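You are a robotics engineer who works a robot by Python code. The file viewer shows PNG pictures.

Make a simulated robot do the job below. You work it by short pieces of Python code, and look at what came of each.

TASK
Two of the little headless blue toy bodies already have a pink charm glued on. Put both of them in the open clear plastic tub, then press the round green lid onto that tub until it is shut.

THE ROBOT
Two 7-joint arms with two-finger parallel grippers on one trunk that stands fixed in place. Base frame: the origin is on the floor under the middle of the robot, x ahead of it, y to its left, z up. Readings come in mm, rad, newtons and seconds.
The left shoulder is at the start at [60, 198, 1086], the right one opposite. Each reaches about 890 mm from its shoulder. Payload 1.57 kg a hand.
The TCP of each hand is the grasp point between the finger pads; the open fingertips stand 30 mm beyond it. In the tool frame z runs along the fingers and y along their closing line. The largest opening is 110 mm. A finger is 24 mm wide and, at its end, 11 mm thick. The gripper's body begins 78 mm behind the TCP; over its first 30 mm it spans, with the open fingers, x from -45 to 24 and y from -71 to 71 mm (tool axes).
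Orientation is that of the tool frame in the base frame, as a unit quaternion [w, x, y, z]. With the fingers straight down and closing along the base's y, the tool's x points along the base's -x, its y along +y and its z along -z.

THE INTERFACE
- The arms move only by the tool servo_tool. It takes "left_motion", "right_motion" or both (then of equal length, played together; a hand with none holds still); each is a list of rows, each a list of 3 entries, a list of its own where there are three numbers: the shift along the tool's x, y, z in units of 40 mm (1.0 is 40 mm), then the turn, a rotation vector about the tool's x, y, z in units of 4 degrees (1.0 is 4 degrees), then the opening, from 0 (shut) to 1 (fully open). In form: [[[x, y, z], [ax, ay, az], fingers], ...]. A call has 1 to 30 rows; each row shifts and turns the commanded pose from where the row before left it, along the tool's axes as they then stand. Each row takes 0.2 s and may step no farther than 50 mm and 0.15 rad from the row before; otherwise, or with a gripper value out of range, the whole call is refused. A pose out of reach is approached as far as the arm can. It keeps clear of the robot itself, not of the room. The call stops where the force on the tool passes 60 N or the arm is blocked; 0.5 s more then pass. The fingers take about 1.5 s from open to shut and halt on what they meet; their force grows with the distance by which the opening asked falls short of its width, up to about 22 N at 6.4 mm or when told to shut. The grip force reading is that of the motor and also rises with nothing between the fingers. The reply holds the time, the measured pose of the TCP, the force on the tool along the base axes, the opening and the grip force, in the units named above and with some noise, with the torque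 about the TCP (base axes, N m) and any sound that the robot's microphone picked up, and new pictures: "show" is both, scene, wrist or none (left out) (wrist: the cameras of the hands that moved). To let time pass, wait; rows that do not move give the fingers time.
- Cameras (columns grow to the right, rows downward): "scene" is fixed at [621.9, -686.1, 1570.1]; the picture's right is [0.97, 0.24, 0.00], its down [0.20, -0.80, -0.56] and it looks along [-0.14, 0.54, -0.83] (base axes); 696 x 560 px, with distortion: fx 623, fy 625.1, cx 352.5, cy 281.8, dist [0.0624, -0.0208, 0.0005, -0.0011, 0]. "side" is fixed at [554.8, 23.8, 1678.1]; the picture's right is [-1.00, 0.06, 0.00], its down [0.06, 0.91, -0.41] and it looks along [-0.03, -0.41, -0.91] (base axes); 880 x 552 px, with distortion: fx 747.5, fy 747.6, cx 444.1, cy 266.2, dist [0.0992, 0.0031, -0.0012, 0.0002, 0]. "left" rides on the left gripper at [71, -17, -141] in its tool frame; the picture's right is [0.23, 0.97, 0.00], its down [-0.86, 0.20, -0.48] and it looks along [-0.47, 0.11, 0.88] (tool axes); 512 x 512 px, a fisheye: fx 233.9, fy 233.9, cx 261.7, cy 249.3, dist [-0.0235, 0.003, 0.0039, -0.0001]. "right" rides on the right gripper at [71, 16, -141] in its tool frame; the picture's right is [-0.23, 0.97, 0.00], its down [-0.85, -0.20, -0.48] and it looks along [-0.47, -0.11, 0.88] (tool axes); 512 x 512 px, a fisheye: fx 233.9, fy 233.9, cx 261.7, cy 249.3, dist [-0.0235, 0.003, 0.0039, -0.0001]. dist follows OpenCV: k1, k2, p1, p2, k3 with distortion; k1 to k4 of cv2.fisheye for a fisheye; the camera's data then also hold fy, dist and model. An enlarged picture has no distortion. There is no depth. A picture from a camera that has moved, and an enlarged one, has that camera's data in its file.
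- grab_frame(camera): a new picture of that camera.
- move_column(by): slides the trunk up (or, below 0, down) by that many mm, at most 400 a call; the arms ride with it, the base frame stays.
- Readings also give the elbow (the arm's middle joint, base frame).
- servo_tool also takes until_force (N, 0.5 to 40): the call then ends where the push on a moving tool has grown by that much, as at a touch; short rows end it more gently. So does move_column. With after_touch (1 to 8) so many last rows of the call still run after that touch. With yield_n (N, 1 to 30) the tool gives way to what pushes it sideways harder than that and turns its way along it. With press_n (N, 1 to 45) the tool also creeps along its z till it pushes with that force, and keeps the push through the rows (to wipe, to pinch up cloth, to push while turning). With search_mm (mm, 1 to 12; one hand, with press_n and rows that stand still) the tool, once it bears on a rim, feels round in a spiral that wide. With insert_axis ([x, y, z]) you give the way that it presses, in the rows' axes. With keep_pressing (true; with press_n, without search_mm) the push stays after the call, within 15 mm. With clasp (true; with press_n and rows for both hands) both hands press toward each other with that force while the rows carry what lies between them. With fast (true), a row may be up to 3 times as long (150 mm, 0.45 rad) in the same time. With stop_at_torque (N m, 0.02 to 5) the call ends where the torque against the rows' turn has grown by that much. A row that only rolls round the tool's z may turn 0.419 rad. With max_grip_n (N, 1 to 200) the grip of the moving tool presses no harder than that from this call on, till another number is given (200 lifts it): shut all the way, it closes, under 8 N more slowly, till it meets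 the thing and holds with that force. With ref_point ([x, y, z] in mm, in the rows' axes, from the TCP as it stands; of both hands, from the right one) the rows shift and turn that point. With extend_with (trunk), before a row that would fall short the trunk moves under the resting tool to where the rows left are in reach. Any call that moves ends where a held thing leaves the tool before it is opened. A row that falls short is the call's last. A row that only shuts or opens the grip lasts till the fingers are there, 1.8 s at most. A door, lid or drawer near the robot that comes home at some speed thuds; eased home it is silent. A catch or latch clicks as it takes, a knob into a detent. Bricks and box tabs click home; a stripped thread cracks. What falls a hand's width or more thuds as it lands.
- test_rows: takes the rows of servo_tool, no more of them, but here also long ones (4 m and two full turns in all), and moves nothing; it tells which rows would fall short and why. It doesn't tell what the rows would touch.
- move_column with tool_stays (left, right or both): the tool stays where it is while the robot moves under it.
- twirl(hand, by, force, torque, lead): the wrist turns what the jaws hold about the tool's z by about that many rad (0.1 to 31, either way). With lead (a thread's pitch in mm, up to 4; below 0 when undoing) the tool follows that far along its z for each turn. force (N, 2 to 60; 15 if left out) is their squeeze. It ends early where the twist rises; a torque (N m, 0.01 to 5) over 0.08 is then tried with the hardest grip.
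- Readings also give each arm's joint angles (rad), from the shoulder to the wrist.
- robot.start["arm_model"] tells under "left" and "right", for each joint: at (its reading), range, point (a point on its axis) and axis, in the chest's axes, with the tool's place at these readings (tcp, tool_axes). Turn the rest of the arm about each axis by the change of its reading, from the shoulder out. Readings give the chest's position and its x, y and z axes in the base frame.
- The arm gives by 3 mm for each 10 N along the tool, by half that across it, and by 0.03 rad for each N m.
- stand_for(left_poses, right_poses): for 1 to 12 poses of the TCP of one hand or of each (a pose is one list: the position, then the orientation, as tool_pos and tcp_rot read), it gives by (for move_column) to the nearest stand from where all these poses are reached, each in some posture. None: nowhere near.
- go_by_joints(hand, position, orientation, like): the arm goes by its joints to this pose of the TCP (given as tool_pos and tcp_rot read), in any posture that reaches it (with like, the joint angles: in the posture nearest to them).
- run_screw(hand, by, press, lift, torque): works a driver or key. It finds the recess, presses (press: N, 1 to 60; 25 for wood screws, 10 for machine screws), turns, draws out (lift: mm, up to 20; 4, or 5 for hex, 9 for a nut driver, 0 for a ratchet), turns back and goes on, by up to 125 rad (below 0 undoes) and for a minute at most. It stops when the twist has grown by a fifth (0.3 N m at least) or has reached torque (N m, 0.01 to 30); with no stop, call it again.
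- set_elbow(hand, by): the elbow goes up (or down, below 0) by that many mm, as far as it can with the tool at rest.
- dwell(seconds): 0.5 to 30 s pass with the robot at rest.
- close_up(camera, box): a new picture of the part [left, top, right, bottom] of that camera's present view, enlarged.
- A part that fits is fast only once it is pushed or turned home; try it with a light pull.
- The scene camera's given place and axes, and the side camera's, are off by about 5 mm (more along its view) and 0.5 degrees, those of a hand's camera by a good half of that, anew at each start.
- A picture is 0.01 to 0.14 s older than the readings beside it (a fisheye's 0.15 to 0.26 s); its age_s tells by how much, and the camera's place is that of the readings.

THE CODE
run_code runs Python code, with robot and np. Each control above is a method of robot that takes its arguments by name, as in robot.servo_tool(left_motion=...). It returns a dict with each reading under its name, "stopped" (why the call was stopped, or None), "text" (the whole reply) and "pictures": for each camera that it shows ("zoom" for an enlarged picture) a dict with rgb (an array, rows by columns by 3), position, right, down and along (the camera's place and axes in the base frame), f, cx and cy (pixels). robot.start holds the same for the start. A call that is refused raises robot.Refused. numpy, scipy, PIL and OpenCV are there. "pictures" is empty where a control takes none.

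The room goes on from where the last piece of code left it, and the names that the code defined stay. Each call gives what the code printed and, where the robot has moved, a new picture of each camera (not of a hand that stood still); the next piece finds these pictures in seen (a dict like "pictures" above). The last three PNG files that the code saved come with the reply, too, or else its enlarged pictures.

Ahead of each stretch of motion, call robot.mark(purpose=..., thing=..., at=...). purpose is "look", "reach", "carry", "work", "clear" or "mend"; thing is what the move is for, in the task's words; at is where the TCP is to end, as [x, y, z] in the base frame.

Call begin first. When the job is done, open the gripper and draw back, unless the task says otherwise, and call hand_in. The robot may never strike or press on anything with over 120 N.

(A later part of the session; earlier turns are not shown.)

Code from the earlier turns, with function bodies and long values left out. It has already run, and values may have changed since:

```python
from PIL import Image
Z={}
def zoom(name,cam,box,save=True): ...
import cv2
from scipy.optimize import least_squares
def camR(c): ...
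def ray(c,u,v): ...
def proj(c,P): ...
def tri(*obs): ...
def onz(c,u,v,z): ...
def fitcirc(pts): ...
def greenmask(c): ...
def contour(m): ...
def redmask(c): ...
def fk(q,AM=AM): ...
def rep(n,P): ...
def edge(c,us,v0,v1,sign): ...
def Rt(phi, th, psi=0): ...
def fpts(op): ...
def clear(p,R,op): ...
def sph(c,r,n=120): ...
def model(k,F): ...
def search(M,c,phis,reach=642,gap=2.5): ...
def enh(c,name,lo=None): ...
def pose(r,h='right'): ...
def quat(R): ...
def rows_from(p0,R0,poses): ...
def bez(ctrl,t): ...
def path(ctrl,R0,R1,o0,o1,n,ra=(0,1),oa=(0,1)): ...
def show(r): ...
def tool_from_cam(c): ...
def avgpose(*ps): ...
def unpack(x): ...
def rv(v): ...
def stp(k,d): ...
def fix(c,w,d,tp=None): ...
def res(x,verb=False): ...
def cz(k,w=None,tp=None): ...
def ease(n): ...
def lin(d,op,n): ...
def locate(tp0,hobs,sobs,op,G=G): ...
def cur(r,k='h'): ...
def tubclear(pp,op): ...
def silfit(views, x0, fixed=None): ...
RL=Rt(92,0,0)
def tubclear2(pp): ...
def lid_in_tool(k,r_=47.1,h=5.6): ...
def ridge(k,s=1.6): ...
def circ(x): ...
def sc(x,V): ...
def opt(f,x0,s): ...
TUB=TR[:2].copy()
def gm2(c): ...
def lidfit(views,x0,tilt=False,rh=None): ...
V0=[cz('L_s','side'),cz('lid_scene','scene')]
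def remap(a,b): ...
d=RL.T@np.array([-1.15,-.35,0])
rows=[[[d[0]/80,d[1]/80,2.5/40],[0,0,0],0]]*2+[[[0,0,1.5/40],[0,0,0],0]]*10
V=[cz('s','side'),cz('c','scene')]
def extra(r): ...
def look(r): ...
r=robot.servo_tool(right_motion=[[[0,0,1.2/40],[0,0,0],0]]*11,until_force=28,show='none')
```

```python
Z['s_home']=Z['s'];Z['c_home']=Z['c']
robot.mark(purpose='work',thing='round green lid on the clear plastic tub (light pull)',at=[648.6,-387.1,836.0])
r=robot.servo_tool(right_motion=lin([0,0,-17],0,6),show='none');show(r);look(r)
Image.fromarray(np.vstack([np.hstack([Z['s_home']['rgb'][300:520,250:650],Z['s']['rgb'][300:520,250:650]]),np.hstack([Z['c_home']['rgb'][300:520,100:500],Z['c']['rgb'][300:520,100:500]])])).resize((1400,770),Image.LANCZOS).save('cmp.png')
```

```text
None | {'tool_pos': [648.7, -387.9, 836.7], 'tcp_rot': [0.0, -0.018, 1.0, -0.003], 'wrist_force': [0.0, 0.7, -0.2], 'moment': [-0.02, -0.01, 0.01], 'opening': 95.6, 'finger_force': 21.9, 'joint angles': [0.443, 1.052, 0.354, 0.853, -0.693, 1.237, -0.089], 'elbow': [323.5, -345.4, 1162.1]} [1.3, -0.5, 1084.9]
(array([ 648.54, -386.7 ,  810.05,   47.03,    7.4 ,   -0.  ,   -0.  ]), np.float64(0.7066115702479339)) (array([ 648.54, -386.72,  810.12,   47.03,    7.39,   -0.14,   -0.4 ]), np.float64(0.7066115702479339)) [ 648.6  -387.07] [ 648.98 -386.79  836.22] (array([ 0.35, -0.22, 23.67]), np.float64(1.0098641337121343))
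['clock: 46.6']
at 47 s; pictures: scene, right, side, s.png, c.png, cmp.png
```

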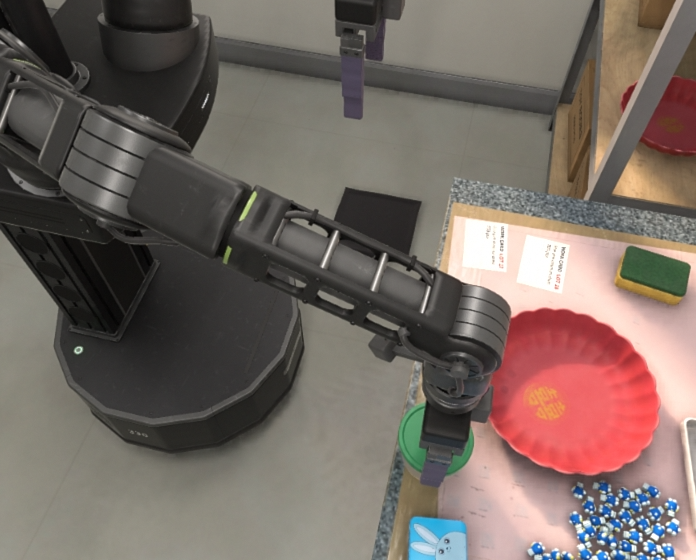

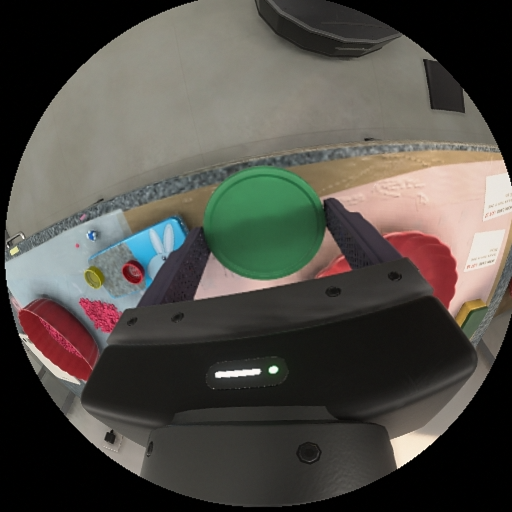

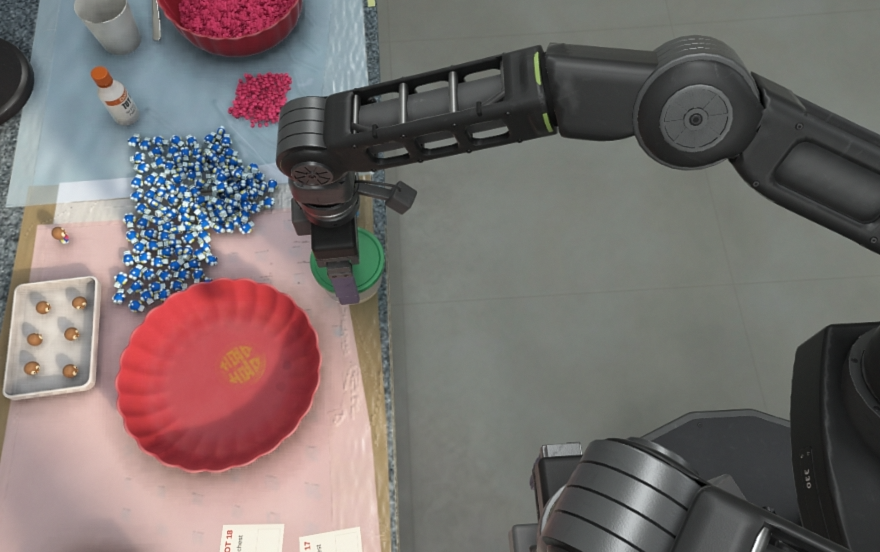

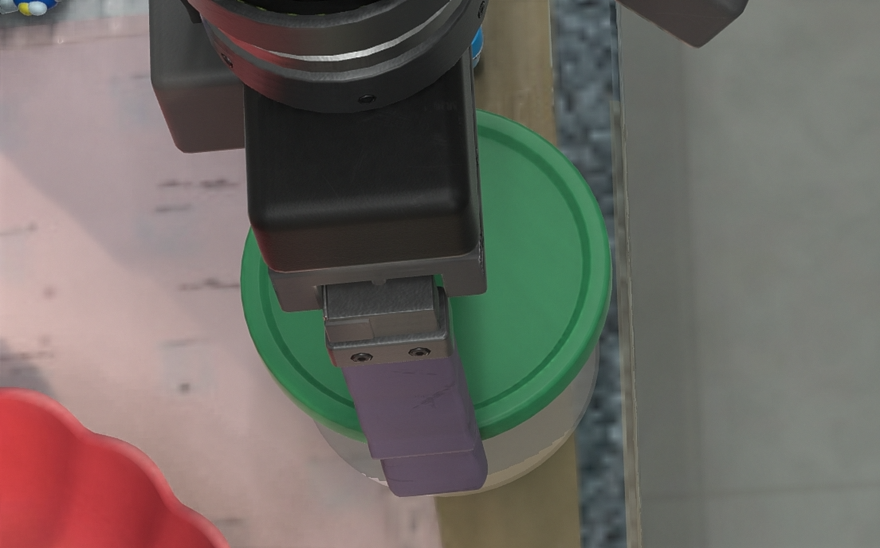

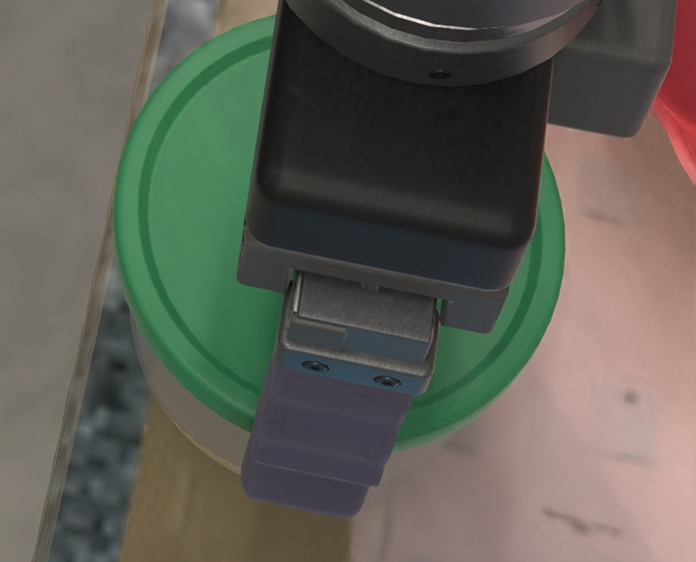

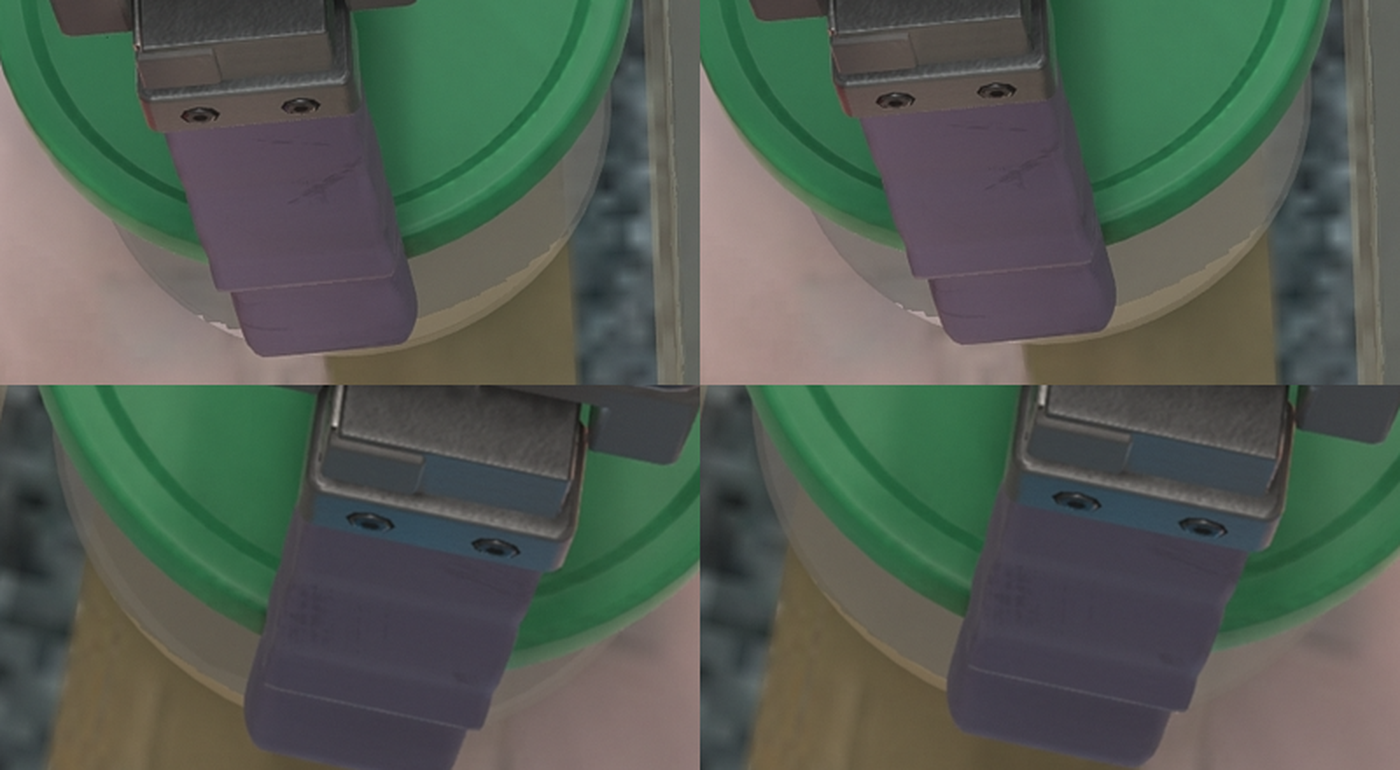

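```python
robot.mark(purpose='carry',thing='shut clear plastic tub',at=[648.6,-387.1,830.5])
r=robot.servo_tool(right_motion=[[[0,0,1.5/40],[0,0,0],0]]*5,until_force=3,show='none');show(r);extra(r)
p,R=pose(r);pe=p+[-70,0,120]
robot.mark(purpose='clear',thing='shut clear plastic tub',at=pe.tolist())
r=robot.servo_tool(right_motion=[[[0,0,0],[0,0,0],1]],show='none');show(r);extra(r)
assert r['right_opening']>107
r=robot.servo_tool(right_motion=rows_from(p,RL,path([p,p+[0,0,80],pe],RL,RL,110,110,8)),show='none');show(r);extra(r)
zoom('h','right',[215,170,325,280]);zoom('s','side',[295,215,400,315]);zoom('c','scene',[390,400,485,495])
V=[cz('s','side'),cz('c','scene')]
print(lidfit(V,[648.6,-387,804]),lidfit(V,[648.6,-387,804],True))
```

```text
stopped in row 5 (right hand): the force on the tool changed by as much as was asked; the commanded pose now lies on the row's line, as far along as the tool got | {'tool_pos': [648.4, -386.7, 830.8], 'tcp_rot': [0.001, -0.018, 1.0, -0.003], 'wrist_force': [0.0, 0.4, 1.0], 'moment': [0.05, -0.01, -0.01], 'opening': 95.6, 'finger_force': 21.9, 'joint angles': [0.447, 1.059, 0.353, 0.855, -0.693, 1.227, -0.089], 'elbow': [321.9, -343.4, 1163.0]} [1.2, -0.4, 1084.9]
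['clock: 48.1', "stopped in row 5 (right hand): the force on the tool changed by as much as was asked; the commanded pose now lies on the row's line, as far along as the tool got"]
None | {'tool_pos': [648.2, -387.0, 830.5], 'tcp_rot': [0.0, -0.018, 1.0, -0.002], 'wrist_force': [0.1, 0.3, -0.3], 'mean force': [-0.1, -0.05, 0.26], 'moment': [-0.02, -0.02, -0.01], 'opening': 109.4, 'finger_force': 0.0, 'joint angles': [0.447, 1.059, 0.353, 0.853, -0.691, 1.229, -0.091], 'elbow': [322.9, -346.0, 1164.1]} [1.3, -0.5, 1084.9]
['clock: 48.9']
None | {'tool_pos': [577.5, -388.1, 950.9], 'tcp_rot': [0.001, -0.018, 1.0, -0.002], 'wrist_force': [-0.6, -0.2, -0.3], 'moment': [0.04, -0.02, 0.01], 'opening': 109.4, 'finger_force': 0.0, 'joint angles': [0.506, 0.627, 0.384, 1.278, -0.602, 1.253, -0.047], 'elbow': [250.1, -360.9, 1271.9]} [1.0, -0.5, 1084.9]
['clock: 51.0']
(array([ 648.2 , -387.17,  804.7 ,   47.04,    7.97,   -0.  ,   -0.  ]), np.float64(0.9421487603305785)) (array([ 648.19, -387.17,  804.72,   47.05,    7.86,   -0.09,   -0.24]), np.float64(0.9421487603305785))
at 51 s; pictures: scene, right, side, h.png, s.png, c.png
```

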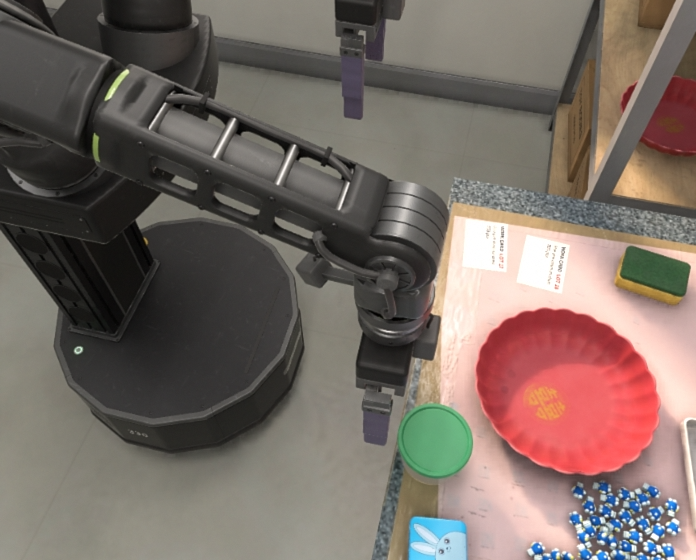

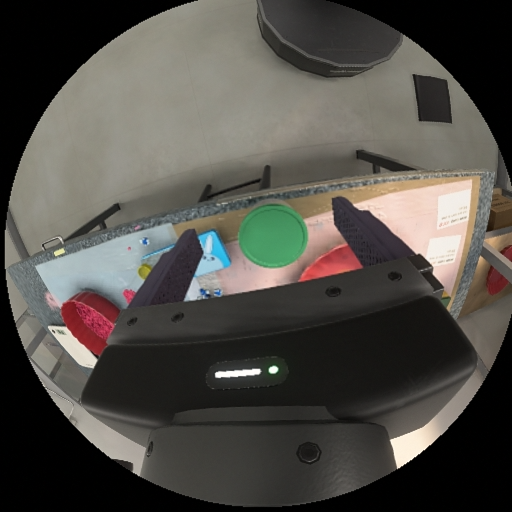

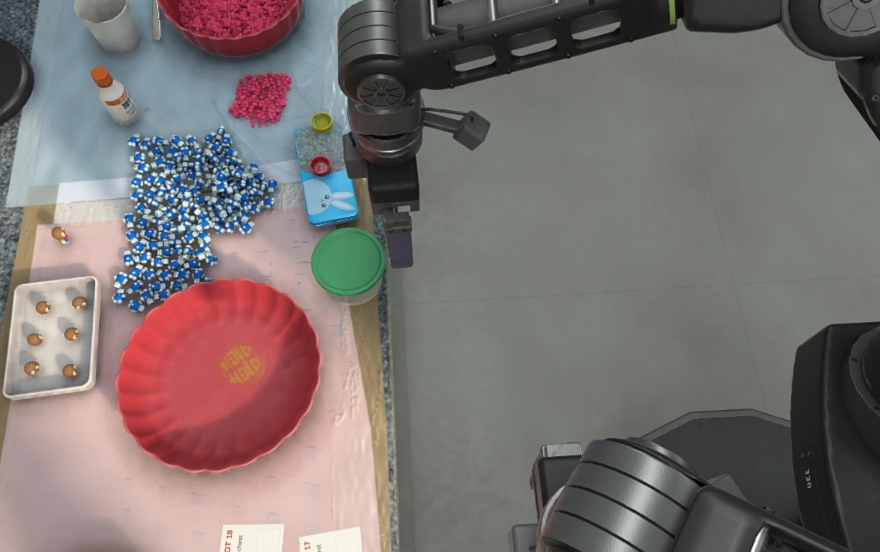

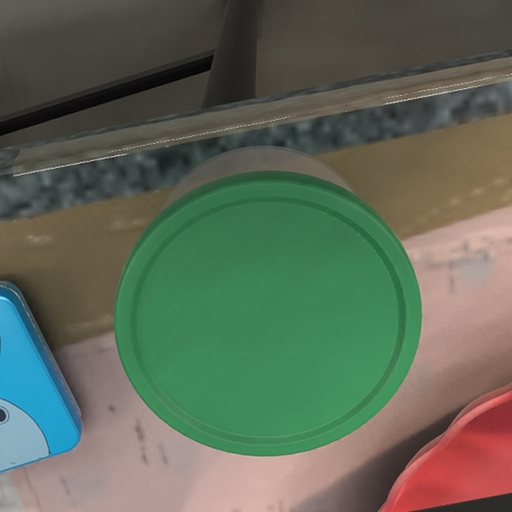

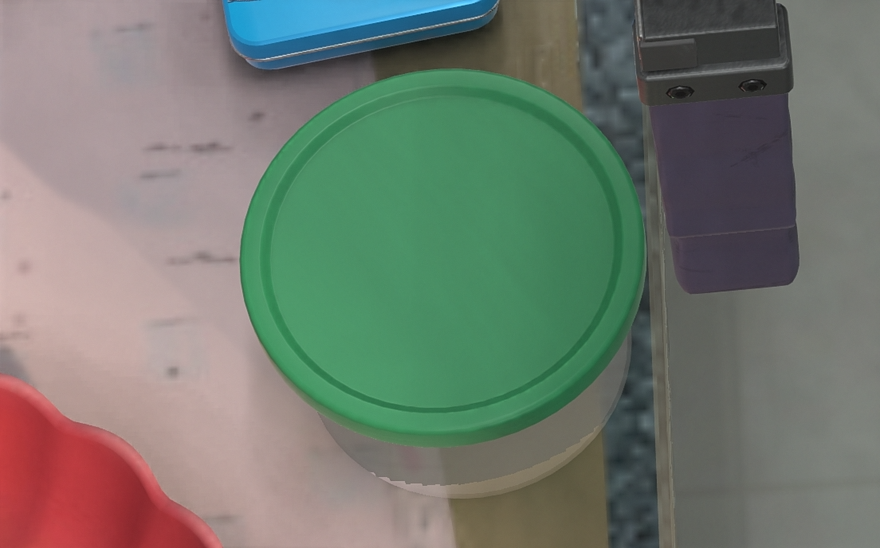

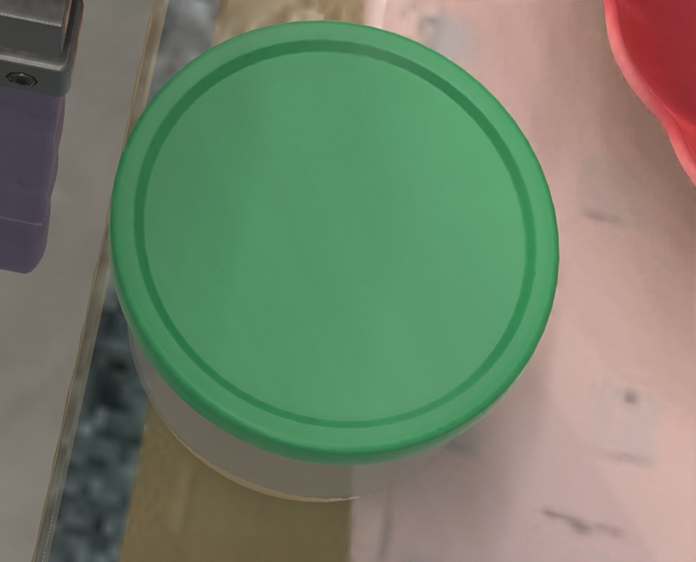

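Request:
hand_in()

```text
Handed in.
```

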